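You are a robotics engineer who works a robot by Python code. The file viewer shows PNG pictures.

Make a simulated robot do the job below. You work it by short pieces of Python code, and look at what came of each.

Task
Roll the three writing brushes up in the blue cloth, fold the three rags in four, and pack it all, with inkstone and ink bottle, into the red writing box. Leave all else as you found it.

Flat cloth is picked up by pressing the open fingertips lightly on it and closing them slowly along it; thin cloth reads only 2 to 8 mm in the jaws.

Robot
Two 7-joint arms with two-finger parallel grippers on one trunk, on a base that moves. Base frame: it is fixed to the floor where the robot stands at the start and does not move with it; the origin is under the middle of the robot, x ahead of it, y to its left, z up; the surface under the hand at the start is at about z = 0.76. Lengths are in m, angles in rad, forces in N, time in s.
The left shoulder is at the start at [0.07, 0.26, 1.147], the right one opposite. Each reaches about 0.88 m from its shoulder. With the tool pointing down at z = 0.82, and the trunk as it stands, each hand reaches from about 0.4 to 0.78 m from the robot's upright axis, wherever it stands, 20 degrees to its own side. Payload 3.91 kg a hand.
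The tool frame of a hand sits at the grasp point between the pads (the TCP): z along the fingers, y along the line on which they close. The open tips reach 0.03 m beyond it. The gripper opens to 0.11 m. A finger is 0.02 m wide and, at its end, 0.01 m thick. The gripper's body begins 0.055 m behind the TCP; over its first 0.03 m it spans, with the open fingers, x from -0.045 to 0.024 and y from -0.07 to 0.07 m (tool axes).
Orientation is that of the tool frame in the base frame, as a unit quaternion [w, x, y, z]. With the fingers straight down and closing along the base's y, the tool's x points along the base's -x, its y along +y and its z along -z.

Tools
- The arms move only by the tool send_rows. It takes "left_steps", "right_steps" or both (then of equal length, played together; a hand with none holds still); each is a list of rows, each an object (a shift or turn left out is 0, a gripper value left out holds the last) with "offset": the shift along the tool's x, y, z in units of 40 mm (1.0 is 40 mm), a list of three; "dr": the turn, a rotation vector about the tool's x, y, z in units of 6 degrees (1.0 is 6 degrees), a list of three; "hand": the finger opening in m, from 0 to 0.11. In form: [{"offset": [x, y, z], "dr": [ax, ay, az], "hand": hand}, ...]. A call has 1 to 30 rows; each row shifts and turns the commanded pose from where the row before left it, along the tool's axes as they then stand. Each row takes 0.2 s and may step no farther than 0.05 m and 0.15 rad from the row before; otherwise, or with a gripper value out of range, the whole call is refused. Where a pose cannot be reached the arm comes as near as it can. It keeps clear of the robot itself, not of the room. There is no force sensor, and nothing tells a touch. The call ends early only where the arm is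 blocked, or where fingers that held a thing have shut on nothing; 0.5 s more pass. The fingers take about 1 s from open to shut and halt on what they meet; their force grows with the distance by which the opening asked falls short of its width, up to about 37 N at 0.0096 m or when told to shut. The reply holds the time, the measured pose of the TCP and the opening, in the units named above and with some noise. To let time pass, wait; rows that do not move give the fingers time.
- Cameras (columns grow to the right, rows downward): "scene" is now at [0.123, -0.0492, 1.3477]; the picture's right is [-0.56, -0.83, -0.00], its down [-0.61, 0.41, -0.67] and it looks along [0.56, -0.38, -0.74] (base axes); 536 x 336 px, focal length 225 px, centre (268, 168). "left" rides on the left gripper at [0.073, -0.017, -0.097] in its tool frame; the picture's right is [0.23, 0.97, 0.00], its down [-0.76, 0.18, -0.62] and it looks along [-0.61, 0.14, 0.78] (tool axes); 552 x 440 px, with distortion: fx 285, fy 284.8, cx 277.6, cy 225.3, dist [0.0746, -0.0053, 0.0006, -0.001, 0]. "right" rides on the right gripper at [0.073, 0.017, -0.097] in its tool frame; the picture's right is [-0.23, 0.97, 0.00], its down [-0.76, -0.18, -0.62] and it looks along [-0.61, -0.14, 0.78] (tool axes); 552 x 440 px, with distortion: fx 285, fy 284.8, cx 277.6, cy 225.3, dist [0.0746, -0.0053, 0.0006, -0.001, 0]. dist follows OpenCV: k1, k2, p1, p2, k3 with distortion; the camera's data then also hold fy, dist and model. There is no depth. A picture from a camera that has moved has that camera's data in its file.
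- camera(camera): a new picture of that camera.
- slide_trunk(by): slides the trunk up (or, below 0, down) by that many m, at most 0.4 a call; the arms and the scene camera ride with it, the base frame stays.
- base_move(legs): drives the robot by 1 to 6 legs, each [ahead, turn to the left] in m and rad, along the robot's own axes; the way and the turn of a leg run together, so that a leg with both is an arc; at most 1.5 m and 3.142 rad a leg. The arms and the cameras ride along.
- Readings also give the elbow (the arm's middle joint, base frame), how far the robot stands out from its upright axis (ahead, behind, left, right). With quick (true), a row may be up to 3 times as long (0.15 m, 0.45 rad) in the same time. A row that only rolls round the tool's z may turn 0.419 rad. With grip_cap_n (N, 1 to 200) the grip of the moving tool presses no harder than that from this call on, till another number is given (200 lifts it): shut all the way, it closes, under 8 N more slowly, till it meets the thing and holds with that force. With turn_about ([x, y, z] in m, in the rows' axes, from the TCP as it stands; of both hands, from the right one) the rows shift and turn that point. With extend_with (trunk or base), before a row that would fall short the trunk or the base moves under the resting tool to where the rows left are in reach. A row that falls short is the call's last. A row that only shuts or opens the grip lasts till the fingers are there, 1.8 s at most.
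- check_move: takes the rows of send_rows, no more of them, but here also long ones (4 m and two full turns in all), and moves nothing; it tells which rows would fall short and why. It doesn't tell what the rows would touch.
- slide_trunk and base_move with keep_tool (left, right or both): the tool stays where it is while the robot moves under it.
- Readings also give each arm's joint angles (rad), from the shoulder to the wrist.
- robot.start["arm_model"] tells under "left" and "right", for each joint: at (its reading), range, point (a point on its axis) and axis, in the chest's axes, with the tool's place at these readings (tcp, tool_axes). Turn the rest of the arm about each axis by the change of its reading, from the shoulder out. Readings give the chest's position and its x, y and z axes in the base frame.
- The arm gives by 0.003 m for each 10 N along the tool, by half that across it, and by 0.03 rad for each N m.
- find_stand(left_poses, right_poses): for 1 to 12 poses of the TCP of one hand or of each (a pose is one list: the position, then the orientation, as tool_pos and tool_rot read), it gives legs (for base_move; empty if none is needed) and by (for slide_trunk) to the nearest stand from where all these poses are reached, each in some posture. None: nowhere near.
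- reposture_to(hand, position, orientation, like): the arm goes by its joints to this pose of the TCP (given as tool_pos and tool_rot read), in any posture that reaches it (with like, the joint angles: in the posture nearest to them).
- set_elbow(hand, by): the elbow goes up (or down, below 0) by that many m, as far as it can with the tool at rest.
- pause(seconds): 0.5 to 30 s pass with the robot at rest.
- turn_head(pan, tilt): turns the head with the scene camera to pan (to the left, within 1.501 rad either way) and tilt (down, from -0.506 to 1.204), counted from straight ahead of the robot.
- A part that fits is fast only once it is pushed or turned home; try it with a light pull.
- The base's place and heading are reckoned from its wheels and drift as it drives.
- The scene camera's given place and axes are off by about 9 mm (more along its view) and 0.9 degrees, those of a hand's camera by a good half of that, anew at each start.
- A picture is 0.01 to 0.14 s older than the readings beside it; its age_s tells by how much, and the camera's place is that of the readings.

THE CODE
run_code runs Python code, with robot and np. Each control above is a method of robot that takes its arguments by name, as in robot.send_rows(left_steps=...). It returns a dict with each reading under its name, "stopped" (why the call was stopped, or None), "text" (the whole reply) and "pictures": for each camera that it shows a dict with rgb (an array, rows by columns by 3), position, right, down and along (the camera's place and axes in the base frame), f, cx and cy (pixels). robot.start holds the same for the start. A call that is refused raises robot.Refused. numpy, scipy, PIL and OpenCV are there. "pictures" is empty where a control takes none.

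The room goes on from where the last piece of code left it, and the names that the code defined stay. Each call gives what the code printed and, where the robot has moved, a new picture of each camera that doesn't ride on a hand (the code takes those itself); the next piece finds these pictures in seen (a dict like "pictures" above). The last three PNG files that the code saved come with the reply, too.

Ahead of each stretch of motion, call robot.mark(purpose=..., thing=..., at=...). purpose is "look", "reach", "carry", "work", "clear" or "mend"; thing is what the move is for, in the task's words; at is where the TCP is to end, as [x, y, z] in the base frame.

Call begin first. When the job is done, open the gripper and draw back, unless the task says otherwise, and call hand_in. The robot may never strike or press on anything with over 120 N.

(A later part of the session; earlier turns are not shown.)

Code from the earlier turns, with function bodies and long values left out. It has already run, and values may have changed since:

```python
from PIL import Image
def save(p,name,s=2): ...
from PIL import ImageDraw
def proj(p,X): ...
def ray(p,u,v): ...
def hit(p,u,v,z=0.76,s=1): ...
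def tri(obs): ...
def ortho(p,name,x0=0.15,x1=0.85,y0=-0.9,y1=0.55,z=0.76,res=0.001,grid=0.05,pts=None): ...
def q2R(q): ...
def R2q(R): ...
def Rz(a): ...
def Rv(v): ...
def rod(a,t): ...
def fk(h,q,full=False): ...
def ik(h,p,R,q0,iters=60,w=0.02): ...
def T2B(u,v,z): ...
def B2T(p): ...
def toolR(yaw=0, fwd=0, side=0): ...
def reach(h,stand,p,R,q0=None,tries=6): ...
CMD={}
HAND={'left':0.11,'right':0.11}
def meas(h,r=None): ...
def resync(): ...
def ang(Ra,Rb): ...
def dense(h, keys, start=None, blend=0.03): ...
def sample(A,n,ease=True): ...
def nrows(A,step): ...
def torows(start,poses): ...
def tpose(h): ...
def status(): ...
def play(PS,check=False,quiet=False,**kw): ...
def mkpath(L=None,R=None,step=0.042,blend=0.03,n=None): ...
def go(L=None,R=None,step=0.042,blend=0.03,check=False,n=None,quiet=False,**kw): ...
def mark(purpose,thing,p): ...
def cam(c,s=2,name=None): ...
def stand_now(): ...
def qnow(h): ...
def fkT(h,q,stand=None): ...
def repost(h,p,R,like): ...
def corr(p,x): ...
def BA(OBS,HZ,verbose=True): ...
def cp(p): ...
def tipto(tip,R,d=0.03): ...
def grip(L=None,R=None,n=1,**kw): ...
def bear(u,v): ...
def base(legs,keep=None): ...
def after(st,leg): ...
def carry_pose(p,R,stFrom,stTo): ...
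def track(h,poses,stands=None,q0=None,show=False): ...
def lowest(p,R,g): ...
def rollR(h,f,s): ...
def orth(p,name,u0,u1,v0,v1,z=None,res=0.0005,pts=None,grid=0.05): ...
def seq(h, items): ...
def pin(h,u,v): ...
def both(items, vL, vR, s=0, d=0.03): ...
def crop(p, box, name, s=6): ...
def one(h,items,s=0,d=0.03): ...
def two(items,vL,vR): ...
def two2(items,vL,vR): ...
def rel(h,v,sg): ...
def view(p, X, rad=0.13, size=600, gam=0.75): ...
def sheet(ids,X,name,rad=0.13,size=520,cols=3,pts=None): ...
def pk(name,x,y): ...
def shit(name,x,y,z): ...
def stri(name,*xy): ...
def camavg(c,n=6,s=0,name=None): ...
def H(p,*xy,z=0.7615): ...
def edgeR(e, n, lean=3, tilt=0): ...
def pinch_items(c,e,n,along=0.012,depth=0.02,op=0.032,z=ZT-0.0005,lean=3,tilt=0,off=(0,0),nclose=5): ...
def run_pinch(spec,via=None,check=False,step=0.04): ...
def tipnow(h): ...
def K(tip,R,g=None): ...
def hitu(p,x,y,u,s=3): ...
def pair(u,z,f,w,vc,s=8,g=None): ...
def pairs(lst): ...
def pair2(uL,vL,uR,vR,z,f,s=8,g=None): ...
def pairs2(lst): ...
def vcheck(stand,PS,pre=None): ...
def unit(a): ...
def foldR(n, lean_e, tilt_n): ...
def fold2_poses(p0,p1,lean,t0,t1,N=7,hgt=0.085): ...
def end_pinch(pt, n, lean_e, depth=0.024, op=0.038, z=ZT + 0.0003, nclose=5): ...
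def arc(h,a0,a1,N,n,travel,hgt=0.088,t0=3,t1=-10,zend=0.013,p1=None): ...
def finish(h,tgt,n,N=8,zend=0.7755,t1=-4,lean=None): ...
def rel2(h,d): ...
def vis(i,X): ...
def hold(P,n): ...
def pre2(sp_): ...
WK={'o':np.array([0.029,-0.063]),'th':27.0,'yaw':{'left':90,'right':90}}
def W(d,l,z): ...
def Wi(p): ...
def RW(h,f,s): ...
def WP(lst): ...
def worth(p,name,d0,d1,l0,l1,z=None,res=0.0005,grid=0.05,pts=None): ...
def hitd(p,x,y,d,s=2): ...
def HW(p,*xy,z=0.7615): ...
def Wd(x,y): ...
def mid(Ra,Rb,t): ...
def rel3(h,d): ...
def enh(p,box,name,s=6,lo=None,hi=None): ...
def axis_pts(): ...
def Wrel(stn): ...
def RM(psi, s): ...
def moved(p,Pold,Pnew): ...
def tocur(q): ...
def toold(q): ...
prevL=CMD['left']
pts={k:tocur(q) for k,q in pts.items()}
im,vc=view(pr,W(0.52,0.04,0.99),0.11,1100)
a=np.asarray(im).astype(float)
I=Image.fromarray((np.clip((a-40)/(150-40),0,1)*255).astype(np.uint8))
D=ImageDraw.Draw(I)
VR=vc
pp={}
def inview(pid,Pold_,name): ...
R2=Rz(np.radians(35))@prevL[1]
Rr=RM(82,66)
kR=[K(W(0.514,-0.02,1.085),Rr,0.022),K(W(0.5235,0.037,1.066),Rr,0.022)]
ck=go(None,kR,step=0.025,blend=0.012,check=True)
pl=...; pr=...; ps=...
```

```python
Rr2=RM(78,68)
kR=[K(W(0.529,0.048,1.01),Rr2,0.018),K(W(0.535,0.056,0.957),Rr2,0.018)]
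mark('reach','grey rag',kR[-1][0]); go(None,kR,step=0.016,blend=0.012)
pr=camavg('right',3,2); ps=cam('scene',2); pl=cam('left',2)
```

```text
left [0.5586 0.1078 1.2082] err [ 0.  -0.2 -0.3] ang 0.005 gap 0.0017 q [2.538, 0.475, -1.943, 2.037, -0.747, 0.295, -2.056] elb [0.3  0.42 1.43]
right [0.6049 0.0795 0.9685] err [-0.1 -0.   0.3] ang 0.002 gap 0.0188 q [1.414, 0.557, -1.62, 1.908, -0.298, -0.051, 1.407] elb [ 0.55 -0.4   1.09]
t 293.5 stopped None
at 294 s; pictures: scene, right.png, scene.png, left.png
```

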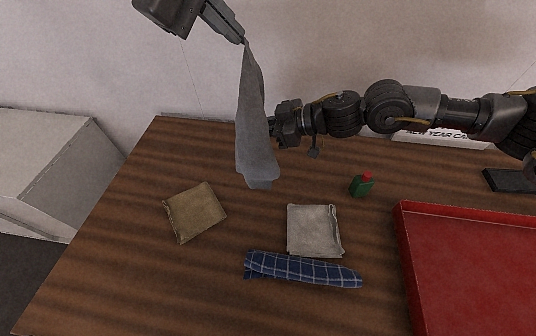

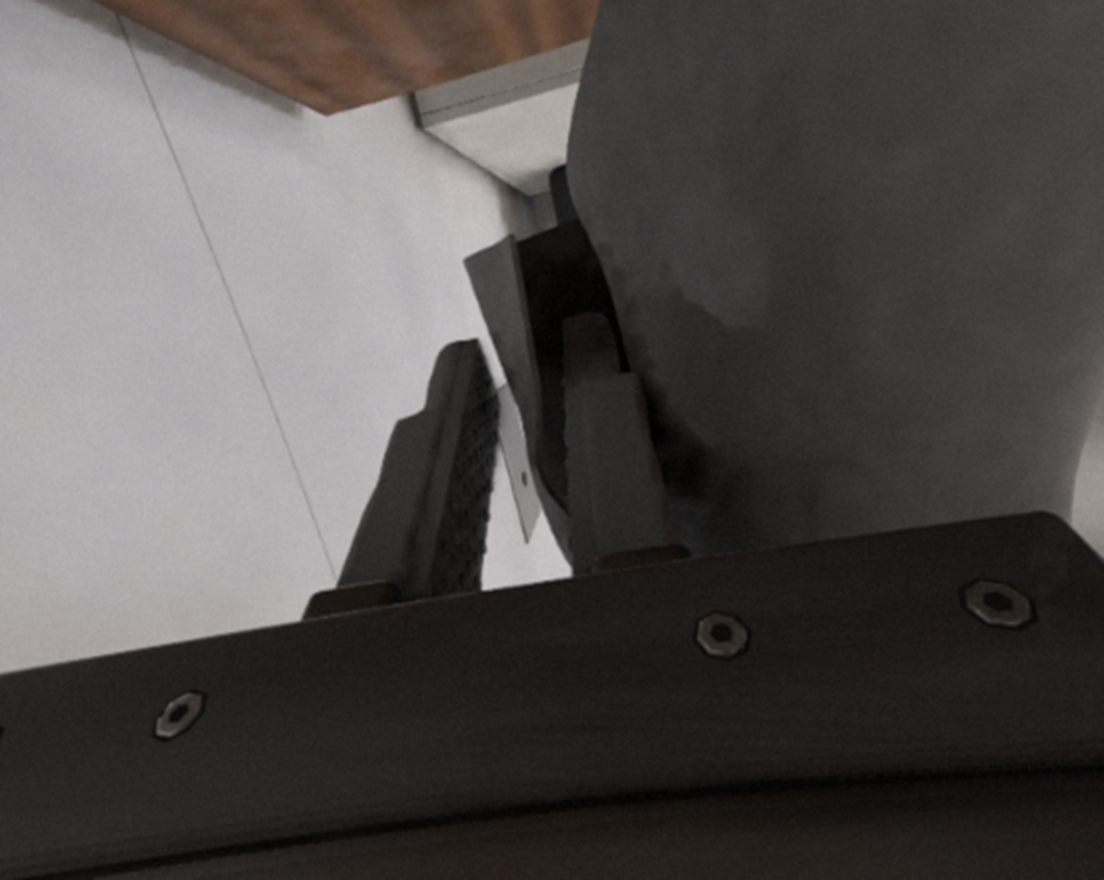

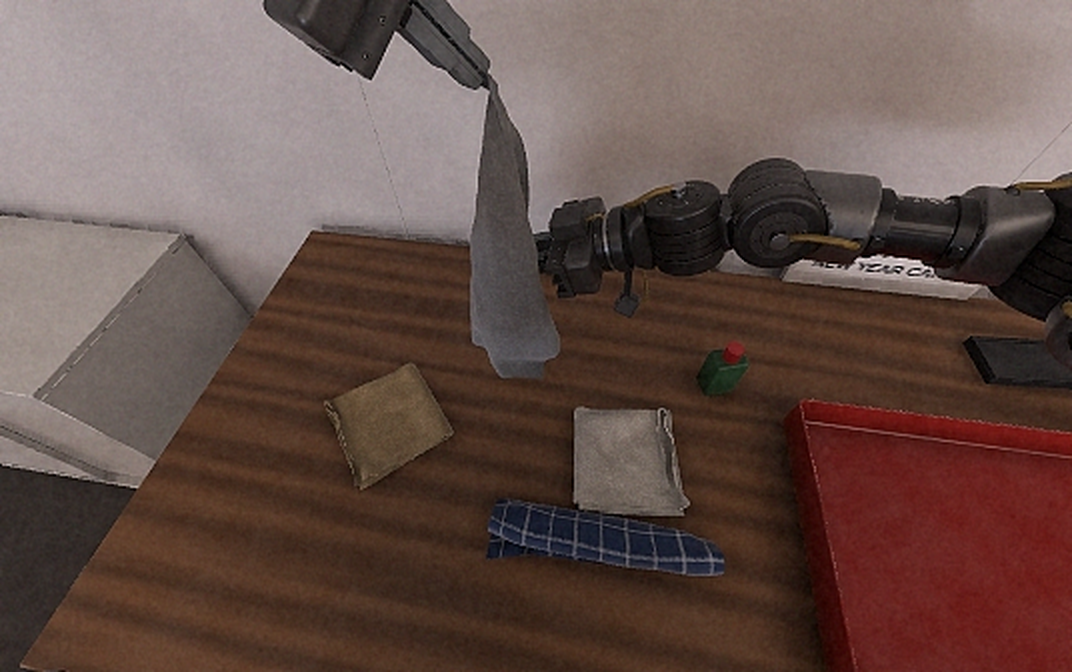

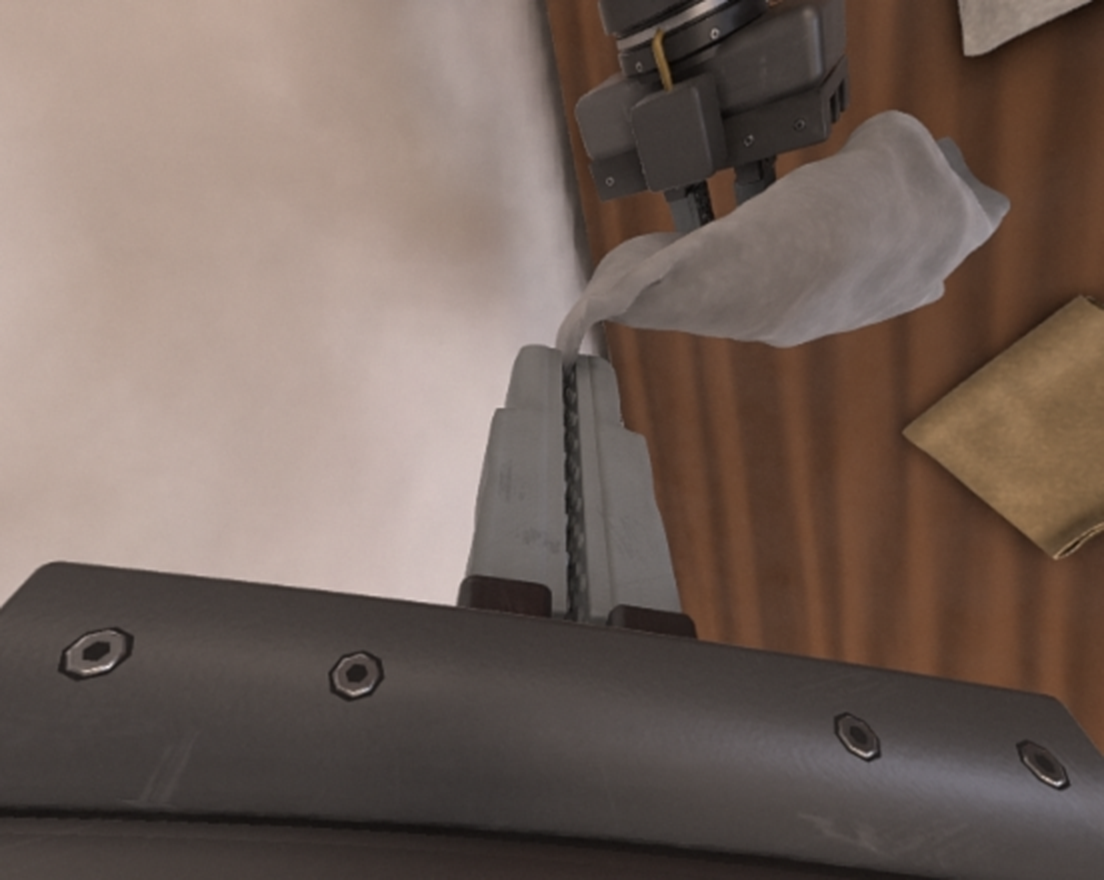

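```python
pr=camavg('right',10); enh(pr,(205,100,345,300),'c_r.png',5,10,120)
c=cp(pr); p,R=CMD['right']
for nm,(x,y) in (('corner',(513,236)),('P',(463,261)),('hem',(540,390)),('hem2',(533,460))):
    r=ray(c,(x+.5)/2-.5,(y+.5)/2-.5)
    for t in (0.10,0.12,0.14,0.16,0.18):
        q=c['position']+r*t; print(nm,t,np.round(Wi(q),3),round(q[2],3),'tool',np.round(R.T@(q-p),3),'dist',round(np.linalg.norm(q-tipnow('left')),3))
```

```text
corner 0.1 [0.519 0.019] 0.931 tool [0.039 0.008 0.003] dist 0.257
corner 0.12 [0.526 0.038] 0.929 tool [0.033 0.005 0.022] dist 0.257
corner 0.14 [0.532 0.057] 0.928 tool [0.027 0.003 0.041] dist 0.259
corner 0.16 [0.539 0.075] 0.926 tool [ 0.021 -0.     0.06 ] dist 0.263
corner 0.18 [0.546 0.094] 0.924 tool [ 0.015 -0.003  0.079] dist 0.268
P 0.1 [0.527 0.016] 0.933 tool [ 0.038 -0.001  0.001] dist 0.256
P 0.12 [0.536 0.034] 0.932 tool [ 0.031 -0.005  0.02 ] dist 0.256
P 0.14 [0.544 0.052] 0.931 tool [ 0.025 -0.01   0.038] dist 0.258
P 0.16 [0.552 0.07 ] 0.929 tool [ 0.019 -0.014  0.057] dist 0.262
P 0.18 [0.561 0.088] 0.928 tool [ 0.013 -0.018  0.075] dist 0.267
hem 0.1 [0.52  0.017] 0.956 tool [ 0.016  0.007 -0.008] dist 0.232
hem 0.12 [0.527 0.036] 0.96 tool [0.005 0.004 0.009] dist 0.227
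hem 0.14 [0.533 0.054] 0.963 tool [-0.005  0.001  0.026] dist 0.224
hem 0.16 [0.54  0.073] 0.966 tool [-0.015 -0.002  0.043] dist 0.223
hem 0.18 [0.547 0.092] 0.97 tool [-0.026 -0.004  0.06 ] dist 0.224
hem2 0.1 [0.523 0.014] 0.968 tool [ 0.007  0.003 -0.015] dist 0.222
hem2 0.12 [0.53  0.031] 0.973 tool [-0.006 -0.     0.001] dist 0.215
hem2 0.14 [0.537 0.049] 0.979 tool [-0.018 -0.004  0.016] dist 0.209
hem2 0.16 [0.545 0.067] 0.985 tool [-0.03  -0.007  0.031] dist 0.206
hem2 0.18 [0.552 0.085] 0.99 tool [-0.043 -0.011  0.047] dist 0.204
at 294 s; pictures: c_r.png
```

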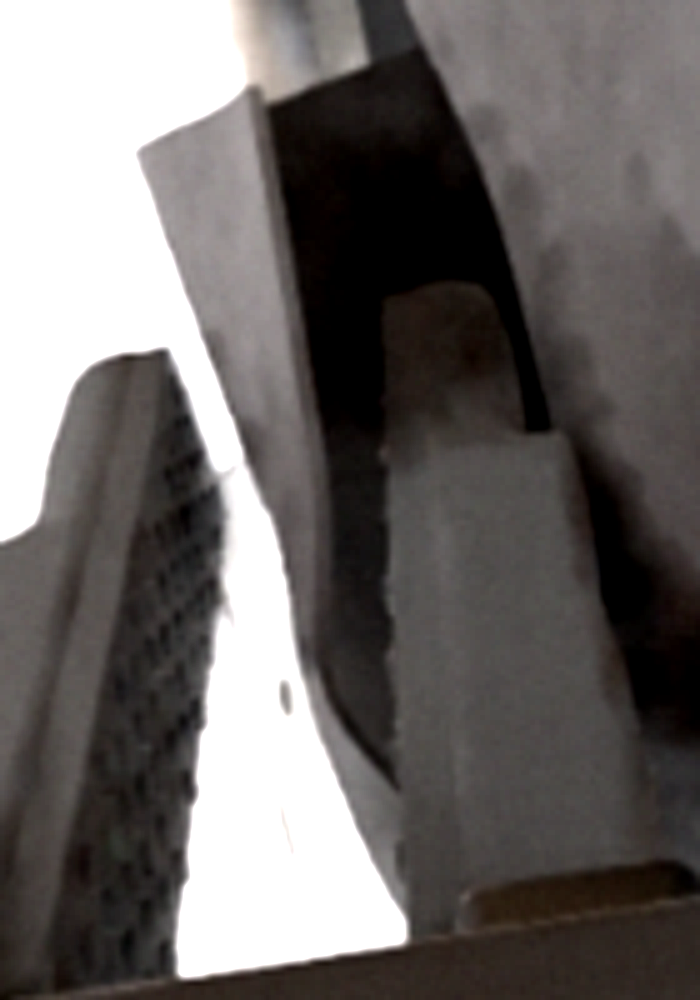

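```python
p,R=CMD['right']; q=p+R@np.array([0.020,0.003,0.006])
PS={'right':seq('right',[(q,R,0.018,2),(q,R,0.0,1)])}
mark('reach','grey rag',q); play(PS)
pr=camavg('right',6,2); enh(pr,(205,100,345,300),'c_r.png',5,10,120)
```

```text
left [0.5587 0.1078 1.2081] err [ 0.1 -0.1 -0.4] ang 0.003 gap 0.0017 q [2.538, 0.475, -1.943, 2.037, -0.747, 0.295, -2.056] elb [0.3  0.42 1.43]
right [0.6014 0.0776 0.9474] err [-0.5 -0.1 -0. ] ang 0.002 gap 0.002 q [1.368, 0.559, -1.63, 1.902, -0.278, -0.059, 1.361] elb [ 0.55 -0.4   1.08]
t 295.0 stopped None
at 295 s; pictures: scene, right.png, c_r.png
```

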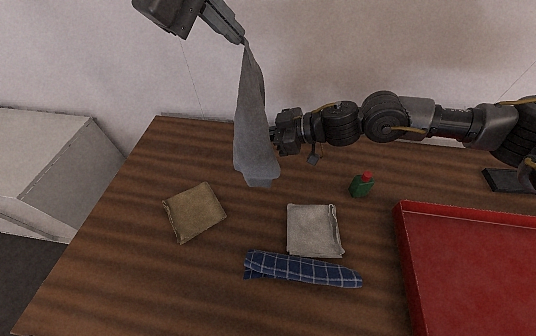

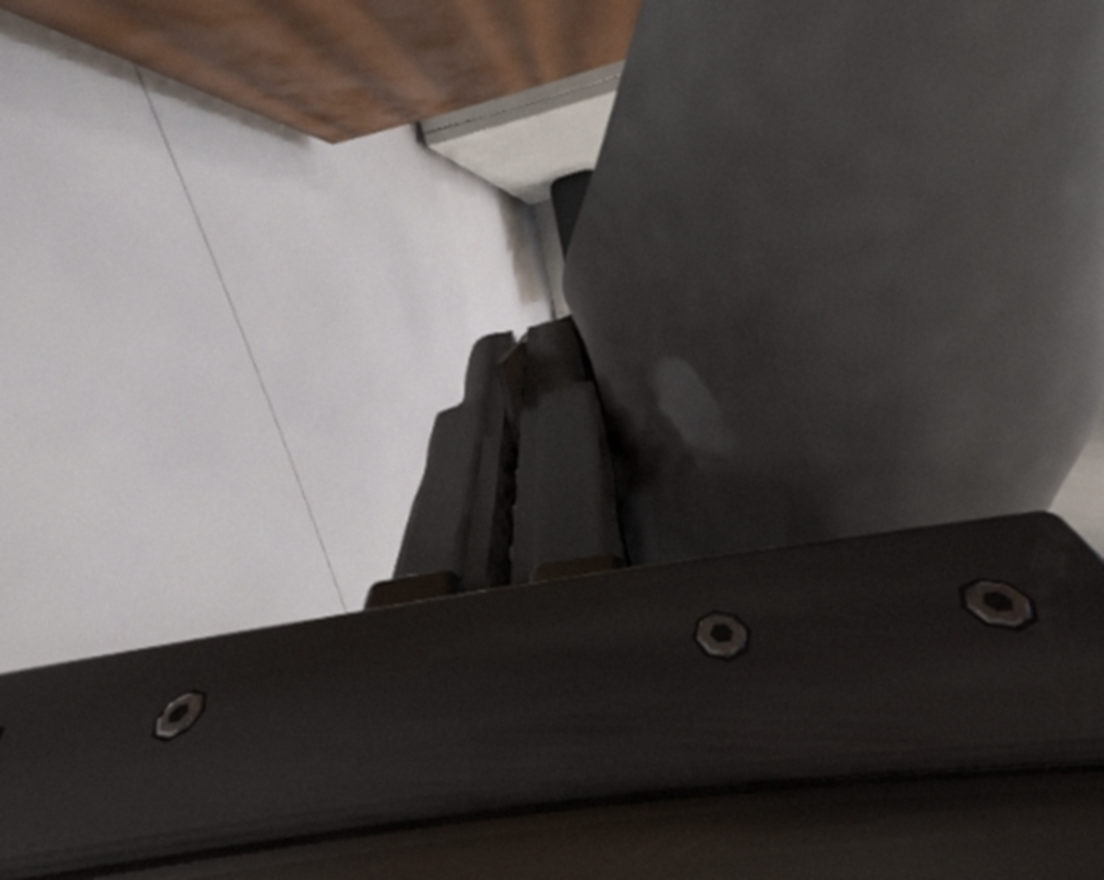

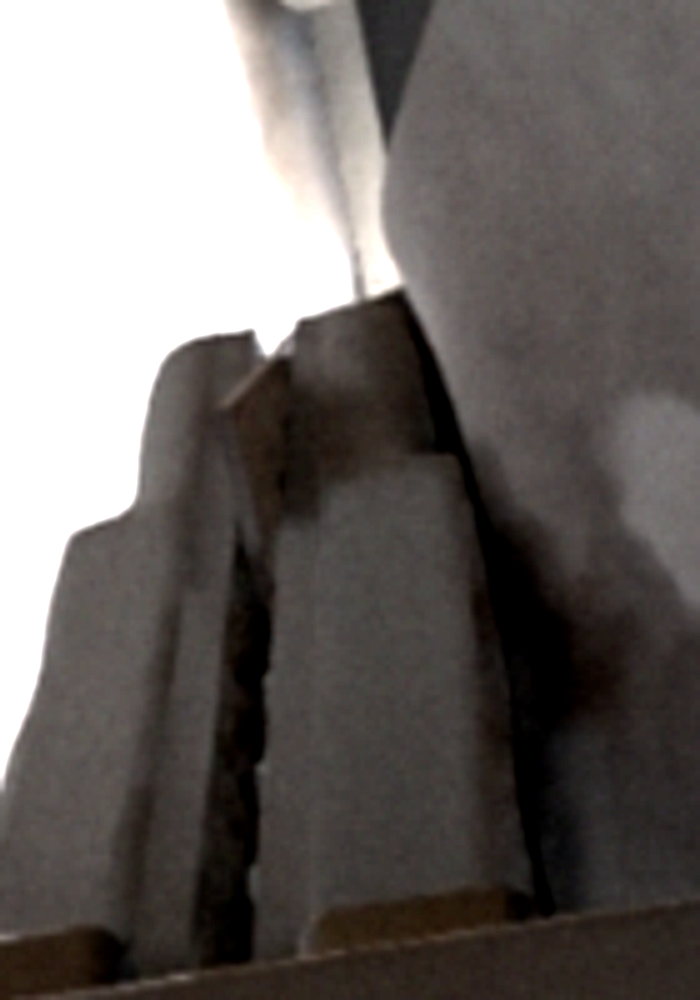

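```python
WK['yaw']={'left':20,'right':90}
Rl0=CMD['left'][1]; Rl1=RW('left',0,30)
kL=[K(W(0.51,0.07,1.185),Rl0,0.0),K(W(0.535,0.10,1.185),mid(Rl0,Rl1,0.3),0.0),K(W(0.57,0.118,1.155),mid(Rl0,Rl1,0.65),0.0),K(W(0.615,0.12,1.09),Rl1,0.0)]
kR=[K(W(0.54,-0.004,0.961),RM(82,62),0.0),K(W(0.555,-0.052,1.004),RM(86,48),0.0),K(W(0.575,-0.098,1.055),RM(90,32),0.0),K(W(0.605,-0.118,1.075),RM(90,20),0.0)]
def sync(kL,kR,ns,smooth=1):
    PS={}
    for h,k in(('left',kL),('right',kR)):
        P=seq(h,[(a,b,g,n_) for (a,b,g),n_ in zip(k,ns)])
        for _ in range(smooth):
            Q=[CMD[h]+(HAND[h],)]+P
            P=[(0.25*Q[i-1][0]+0.5*Q[i][0]+0.25*Q[i+1][0],Q[i][1],Q[i][2]) for i in range(1,len(Q)-1)]+[Q[-1]]
        PS[h]=P
    return PS
PS=sync(kL,kR,[4,4,4,5])
print([round(float(np.linalg.norm(a[0]+0.03*a[1][:,2]-b[0]-0.03*b[1][:,2])),3) for a,b in zip(PS['left'],PS['right'])])
def WG(lst):
    # (d,z,lc,w): right tips; the left ones 12 mm farther and 12 mm higher while hanging
    L=[K(W(d+dl,lc+w/2,z+dz),RW('left',0,30),0.0) for d,z,lc,w,dl,dz,f in lst]; R=[K(W(d,lc-w/2,z),RW('right',f,20),0.0) for d,z,lc,w,dl,dz,f in lst]
    return L,R
L2,R2=WG([(0.606,0.998,0,0.242,0.01,0.012,0),(0.564,0.976,0,0.242,0.01,0.012,0),(0.514,0.936,0,0.242,0.01,0.012,0),(0.441,0.868,0,0.242,0.01,0.012,0),(0.52,0.855,0,0.243,0.01,0.005,-5),(0.594,0.775,0,0.245,0.008,0,-10)])
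P2=sync(kL+L2,kR+R2,[2,2,2,2,2,2,2,2,2,2])
for h in P2: print(h,[ (round(float(x[1]),3),round(float(x[3]),2),int(x[4])) for x in track(h,P2[h])])
ck=play(P2,check=True); ck=play(PS,check=True)
```

```text
[0.245, 0.241, 0.238, 0.236, 0.234, 0.233, 0.234, 0.235, 0.233, 0.232, 0.233, 0.236, 0.235, 0.234, 0.234, 0.236, 0.239]
left [(0.0, 0.49, 4), (0.0, 0.51, 4), (0.0, 0.5, 5), (0.0, 0.49, 5), (0.0, 0.35, 7), (0.0, 0.19, 7), (0.0, 0.07, 7), (0.0, 0.05, 7), (0.0, 0.05, 7), (0.0, 0.04, 7), (0.0, 0.04, 7), (0.0, 0.05, 7), (0.0, 0.05, 7), (0.0, 0.06, 7), (0.0, 0.07, 7), (0.0, 0.05, 7), (0.0, 0.03, 7), (0.0, 0.03, 7), (0.0, 0.03, 7), (0.005, 0.03, 3)]
right [(0.0, 0.62, 4), (0.0, 0.63, 4), (0.0, 0.67, 4), (0.0, 0.65, 5), (0.0, 0.5, 5), (0.0, 0.38, 5), (0.0, 0.33, 5), (0.0, 0.3, 5), (0.0, 0.34, 5), (0.0, 0.37, 5), (0.0, 0.38, 5), (0.0, 0.39, 5), (0.0, 0.4, 5), (0.0, 0.41, 5), (0.0, 0.43, 5), (0.0, 0.44, 5), (0.0, 0.43, 5), (0.0, 0.42, 5), (0.0, 0.42, 5), (0.0, 0.41, 5)]
20 rows: every row is in reach
17 rows: every row is in reach
at 296 s; pictures: scene
```

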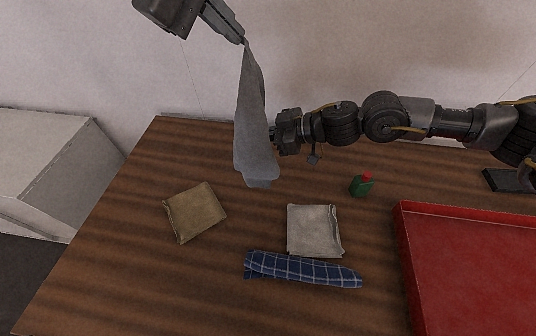

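```python
WK['yaw']={'left':30,'right':90}; Rl1=RW('left',0,30)
kL=[K(W(0.51,0.07,1.185),Rl0,0.0),K(W(0.535,0.10,1.185),mid(Rl0,Rl1,0.3),0.0),K(W(0.57,0.118,1.155),mid(Rl0,Rl1,0.65),0.0),K(W(0.615,0.12,1.09),Rl1,0.0)]
PS=sync(kL,kR,[4,4,4,5])
mark('work','grey rag',kR[-1][0]); play(PS)
ps=camavg('scene',3,2); pr=cam('right',2); pl=cam('left',2)
```

```text
left [0.6746 0.1953 1.115 ] err [ 0.5 -1.9 -1. ] ang 0.006 gap 0.0017 q [2.224, 0.386, -2.208, 1.381, -0.677, 0.894, -2.838] elb [0.39 0.4  1.35]
right [ 0.7032 -0.0631  1.1027] err [-0.1  1.5 -0.5] ang 0.005 gap 0.002 q [2.143, 0.316, -1.981, 1.314, -1.141, 0.757, 1.14] elb [ 0.52 -0.32  1.34]
t 300.4 stopped None
at 301 s; pictures: scene, scene.png, right.png, left.png
```

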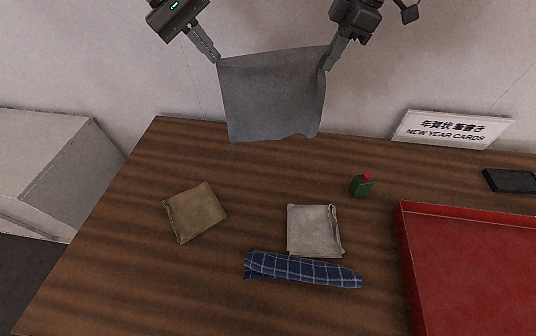

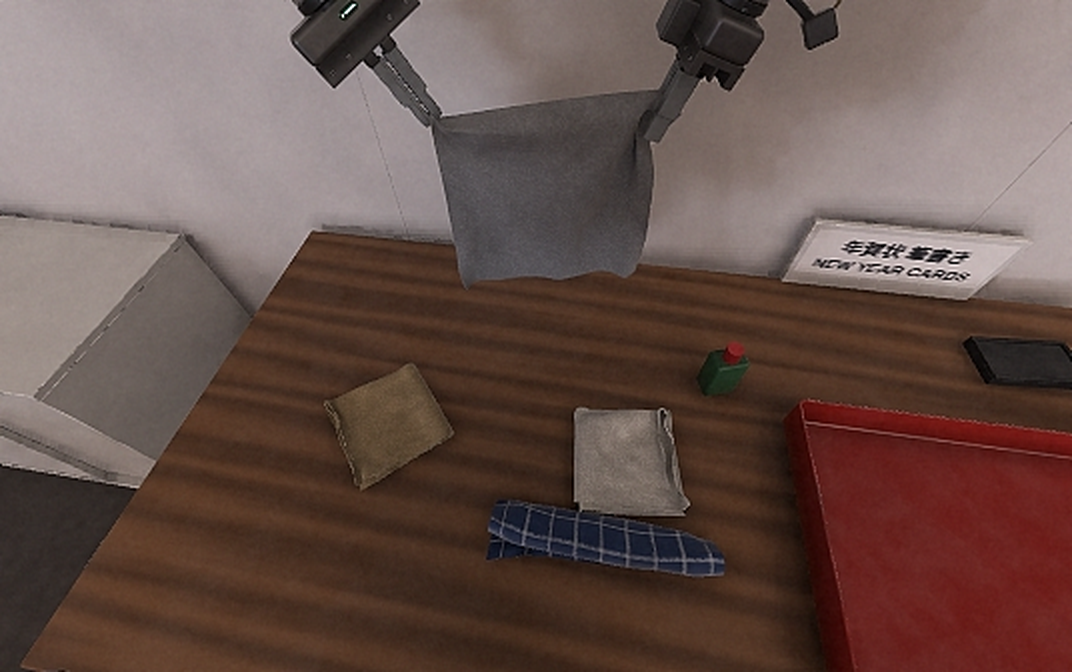

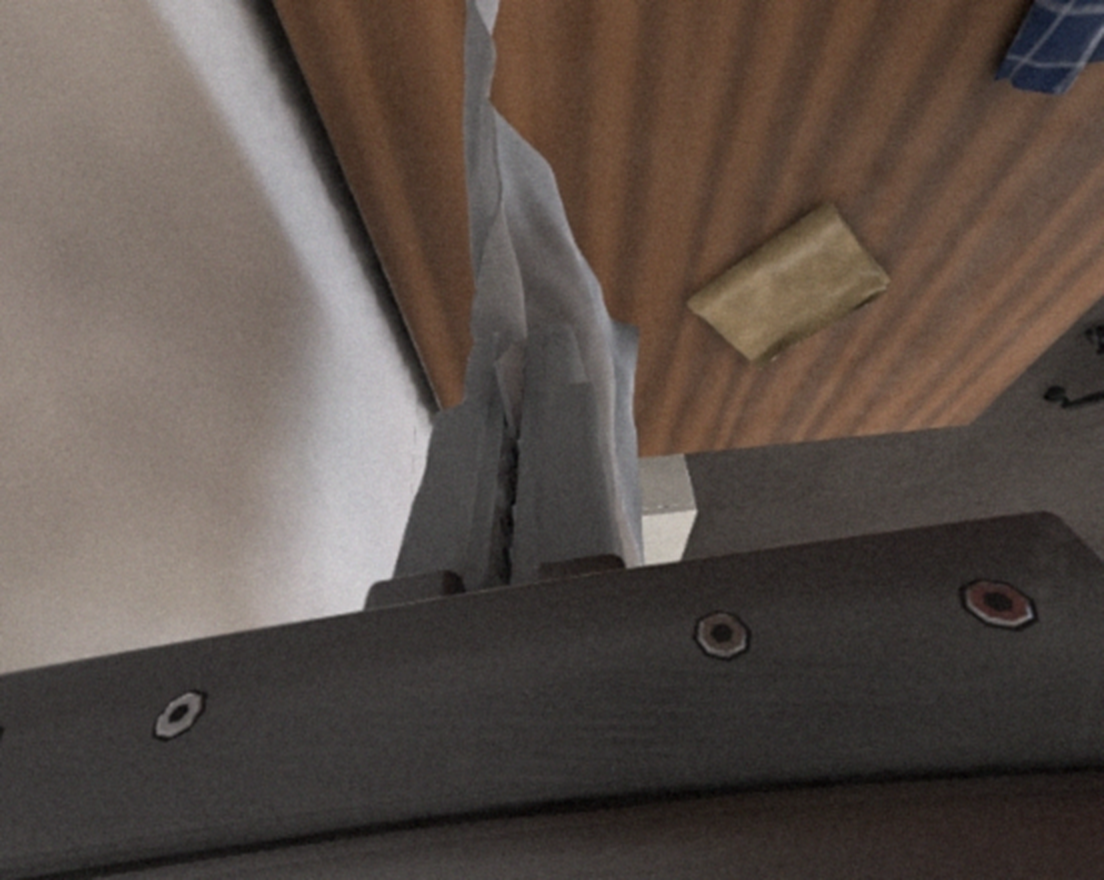

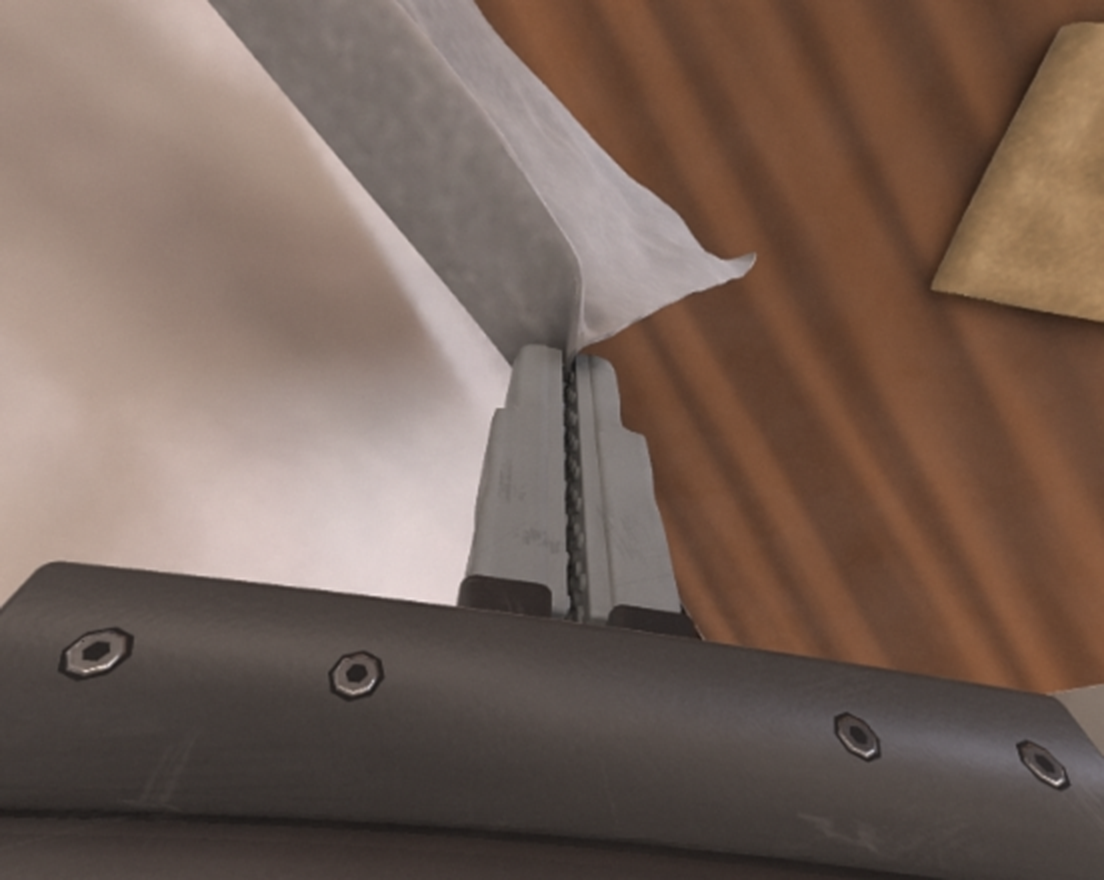

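```python
ps=camavg('scene',6,2); enh(ps,(200,30,345,160),'c_s.png',7,30,150)
for xy,d in [((467,290),0.595),((632,277),0.61),((550,278),0.61),((655,90),0.605),((655,142),0.605),((440,118),0.62),((550,100),0.615),((432,128),0.605)]: print(xy,hitd(ps,*xy,d))
print(tri([(cp(ps),467,290,2),(cp(pl),756,255,2),(cp(pr),637,326,2)]))
X,_=tri([(cp(ps),467,290,2),(cp(pl),756,255,2),(cp(pr),637,326,2)]); print(Wi(X))
```

```text
(467, 290) [0.595  0.1158 0.8327]
(632, 277) [ 0.61   -0.1343  0.8445]
(550, 278) [ 0.61   -0.0104  0.8427]
(655, 90) [ 0.605  -0.1125  1.1212]
(655, 142) [ 0.605  -0.1237  1.0652]
(440, 118) [0.62   0.1131 1.0861]
(550, 100) [ 0.615  -0.0071  1.1071]
(432, 128) [0.605  0.1204 1.0831]
(array([0.63194792, 0.16553448, 0.86003116]), [np.float64(0.0015), np.float64(0.0018), np.float64(0.0026)])
[0.56865485 0.10987543]
at 303 s; pictures: scene.png, c_s.png
```

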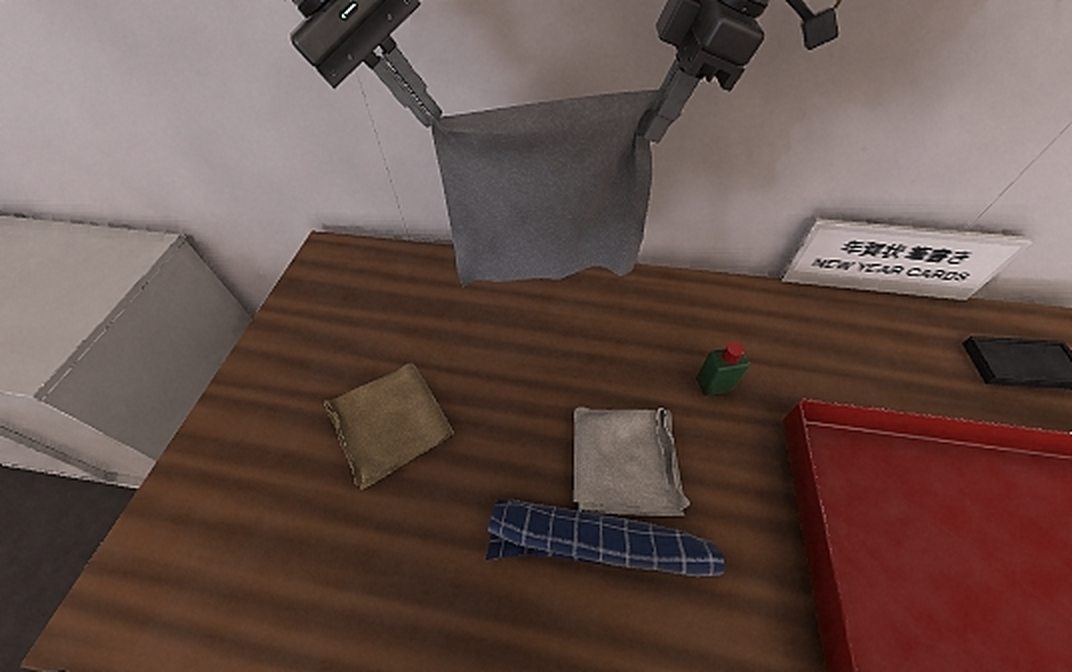

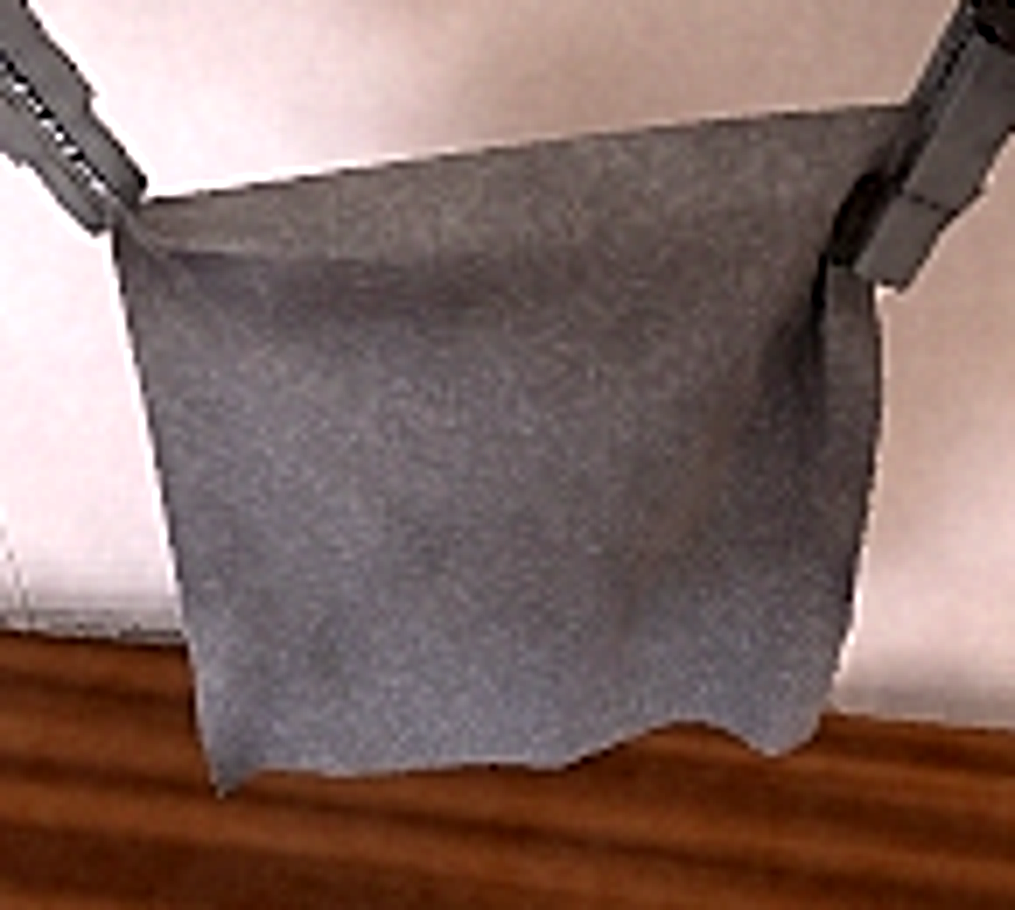

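```python
def WG(lst):
    L=[K(W(d+dl,lc+w/2,z+dz),RW('left',0,30),0.0) for d,z,lc,w,dl,dz,f,s in lst]; R=[K(W(d,lc-w/2,z),RW('right',f,s),0.0) for d,z,lc,w,dl,dz,f,s in lst]
    return L,R
lay=[(0.64,1.035,0.0,0.24,0.01,0.008,8,-2),(0.65,1.0,0.0,0.245,0.012,0.006,10,-10),(0.628,0.985,0.0,0.246,0.012,0.006,8,-12),(0.585,0.963,0,0.247,0.012,0.006,4,-15),(0.52,0.922,0,0.247,0.012,0.006,0,-16),(0.432,0.86,0,0.247,0.012,0.006,0,-16)]
L2,R2=WG(lay); P2=sync(L2,R2,[4,3,2,3,4,6])
for h in P2: print(h,[ (round(float(x[1]),3),round(float(x[3]),2),int(x[4])) for x in track(h,P2[h])][::2])
ck=play(P2,check=True)
if 'every row' in ck['text']:
    mark('work','grey rag',R2[-1][0]); play(P2)
    ps=camavg('scene',6,2); worth(ps,'o_s.png',0.40,0.72,-0.2,0.2,res=0.0004); pr=camavg('right',2,2)
```

```text
left [(0.0, 0.17, 7), (0.0, 0.17, 7), (0.0, 0.18, 7), (0.0, 0.17, 7), (0.0, 0.17, 7), (0.0, 0.16, 7), (0.0, 0.16, 7), (0.0, 0.16, 7), (0.0, 0.18, 7), (0.0, 0.19, 7), (0.0, 0.21, 7)]
right [(0.0, 0.31, 5), (0.0, 0.26, 5), (0.0, 0.22, 5), (0.0, 0.19, 5), (0.0, 0.18, 5), (0.0, 0.18, 5), (0.0, 0.19, 5), (0.0, 0.21, 5), (0.0, 0.23, 5), (0.0, 0.24, 5), (0.0, 0.26, 5)]
22 rows: every row is in reach
left [0.5042 0.174  0.8918] err [-0.2 -1.3 -0.2] ang 0.004 gap 0.0017 q [1.908, 0.646, -2.204, 2.15, -0.552, 0.075, -2.749] elb [0.39 0.49 1.23]
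right [ 0.5296 -0.078   0.8887] err [-0.7 -0.6 -0.1] ang 0.003 gap 0.002 q [1.963, 0.017, -2.119, 1.988, -1.201, 0.244, 1.859] elb [ 0.54 -0.2   1.28]
t 307.8 stopped None
at 308 s; pictures: scene, scene.png, o_s.png, right.png
```

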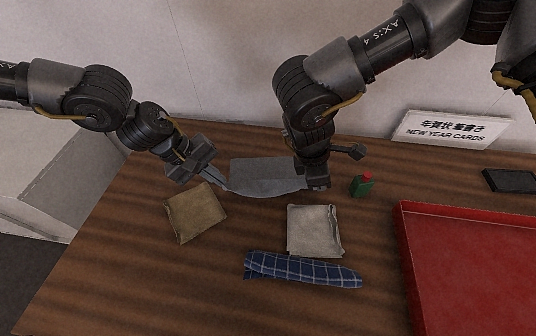

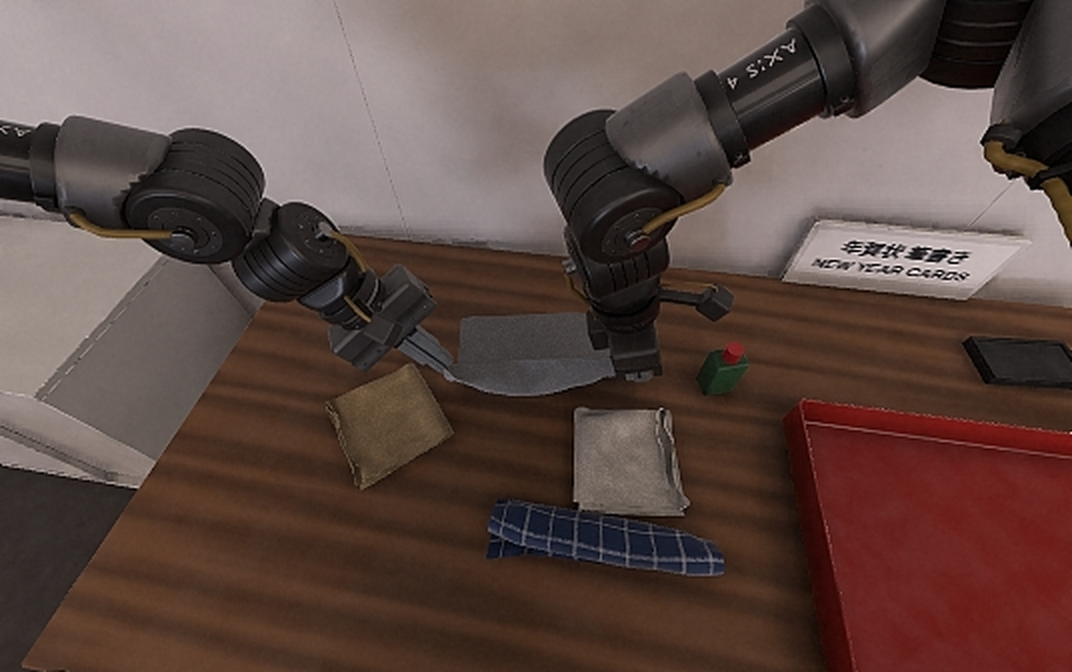

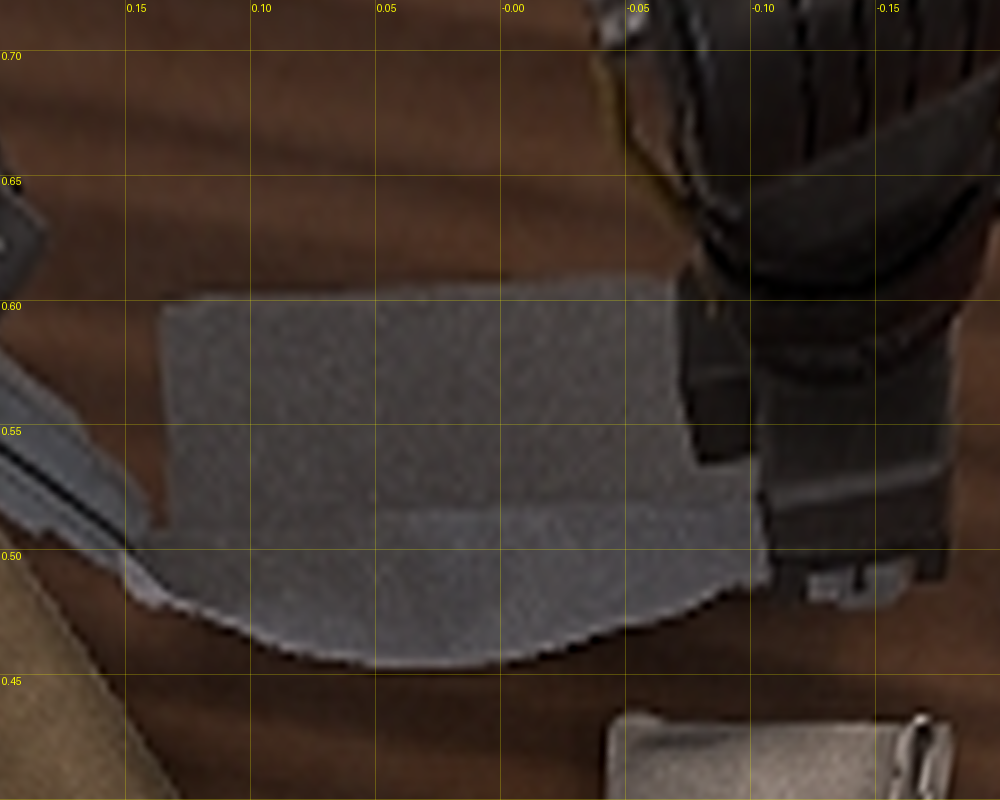

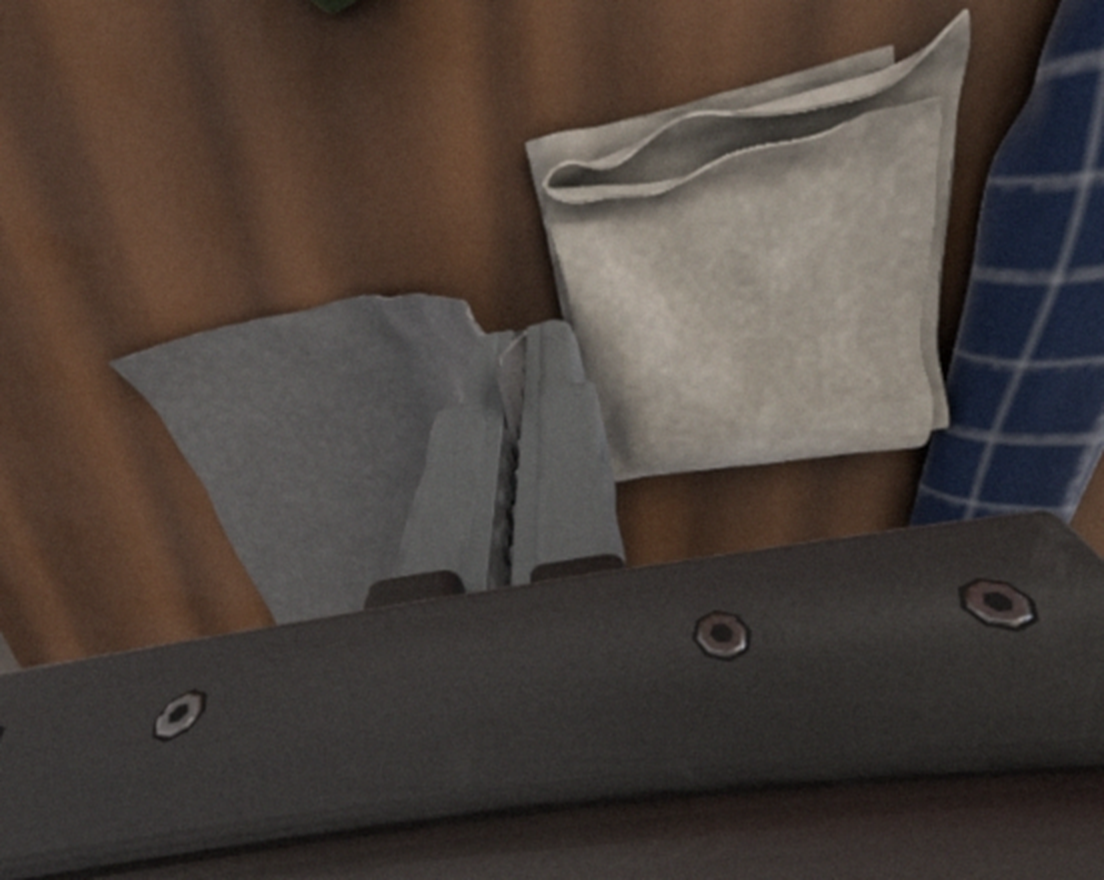

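```python
print(HW(pr,(110,363),(275,622),(330,300)))
c1=np.array(HW(pr,(110,363))[0]); c0=np.array([0.599,0.137]); print(np.linalg.norm(c1-c0))
lcg=(c0[1]+0.012*-1+c1[1]+0.003)/2; print(lcg)
# keys: left (d,l,z), right (d,l,z,f)
def G2K(lst): return [K(W(*a),RW('left',0,30),0.0) for a,b in lst],[K(W(*b[:3]),RW('right',b[3],-16),0.0) for a,b in lst]
lL=c0[1]-0.012; lR=lL-0.247
L2,R2=G2K([((0.49,0.124,0.868),(0.48,-0.1235,0.862,-3)),((0.54,lL,0.842),(0.53,lR,0.838,-8)),((0.572,lL,0.805),(0.568,lR,0.80,-14))])
P2=sync(L2,R2,[3,3,4])
for h in P2: print(h,[ (round(float(x[1]),3),round(float(x[3]),2),int(x[4])) for x in track(h,P2[h])][::2])
ck=play(P2,check=True)
if 'every row' in ck['text']:
    mark('work','grey rag',R2[-1][0]); play(P2)
    ps=camavg('scene',6); worth(ps,'o_s.png',0.40,0.68,-0.2,0.2,res=0.0004); pr=camavg('right',2,2); pl=camavg('left',2,2)
```

```text
[[0.6199, -0.1377], [0.6078, 0.003], [0.5201, -0.1442]]
0.27549392007810264
-0.004849999999999995
left [(0.0, 0.21, 7), (0.0, 0.14, 7), (0.0, 0.06, 7), (0.0, 0.03, 7), (0.0, 0.03, 7)]
right [(0.0, 0.26, 5), (0.0, 0.24, 5), (0.0, 0.22, 5), (0.0, 0.19, 5), (0.0, 0.15, 5)]
10 rows: every row is in reach
left [0.6313 0.195  0.8312] err [ 0.5 -0.9  0.2] ang 0.004 gap 0.0017 q [1.738, 0.482, -2.231, 1.587, -0.489, 0.353, -2.967] elb [0.43 0.44 1.19]
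right [ 0.6711 -0.0546  0.8284] err [-0.4  0.   0.4] ang 0.004 gap 0.002 q [1.728, -0.225, -2.494, 0.965, -1.223, 0.756, 1.063] elb [ 0.54 -0.12  1.18]
t 310.5 stopped None
at 311 s; pictures: scene, o_s.png, right.png, left.png
```

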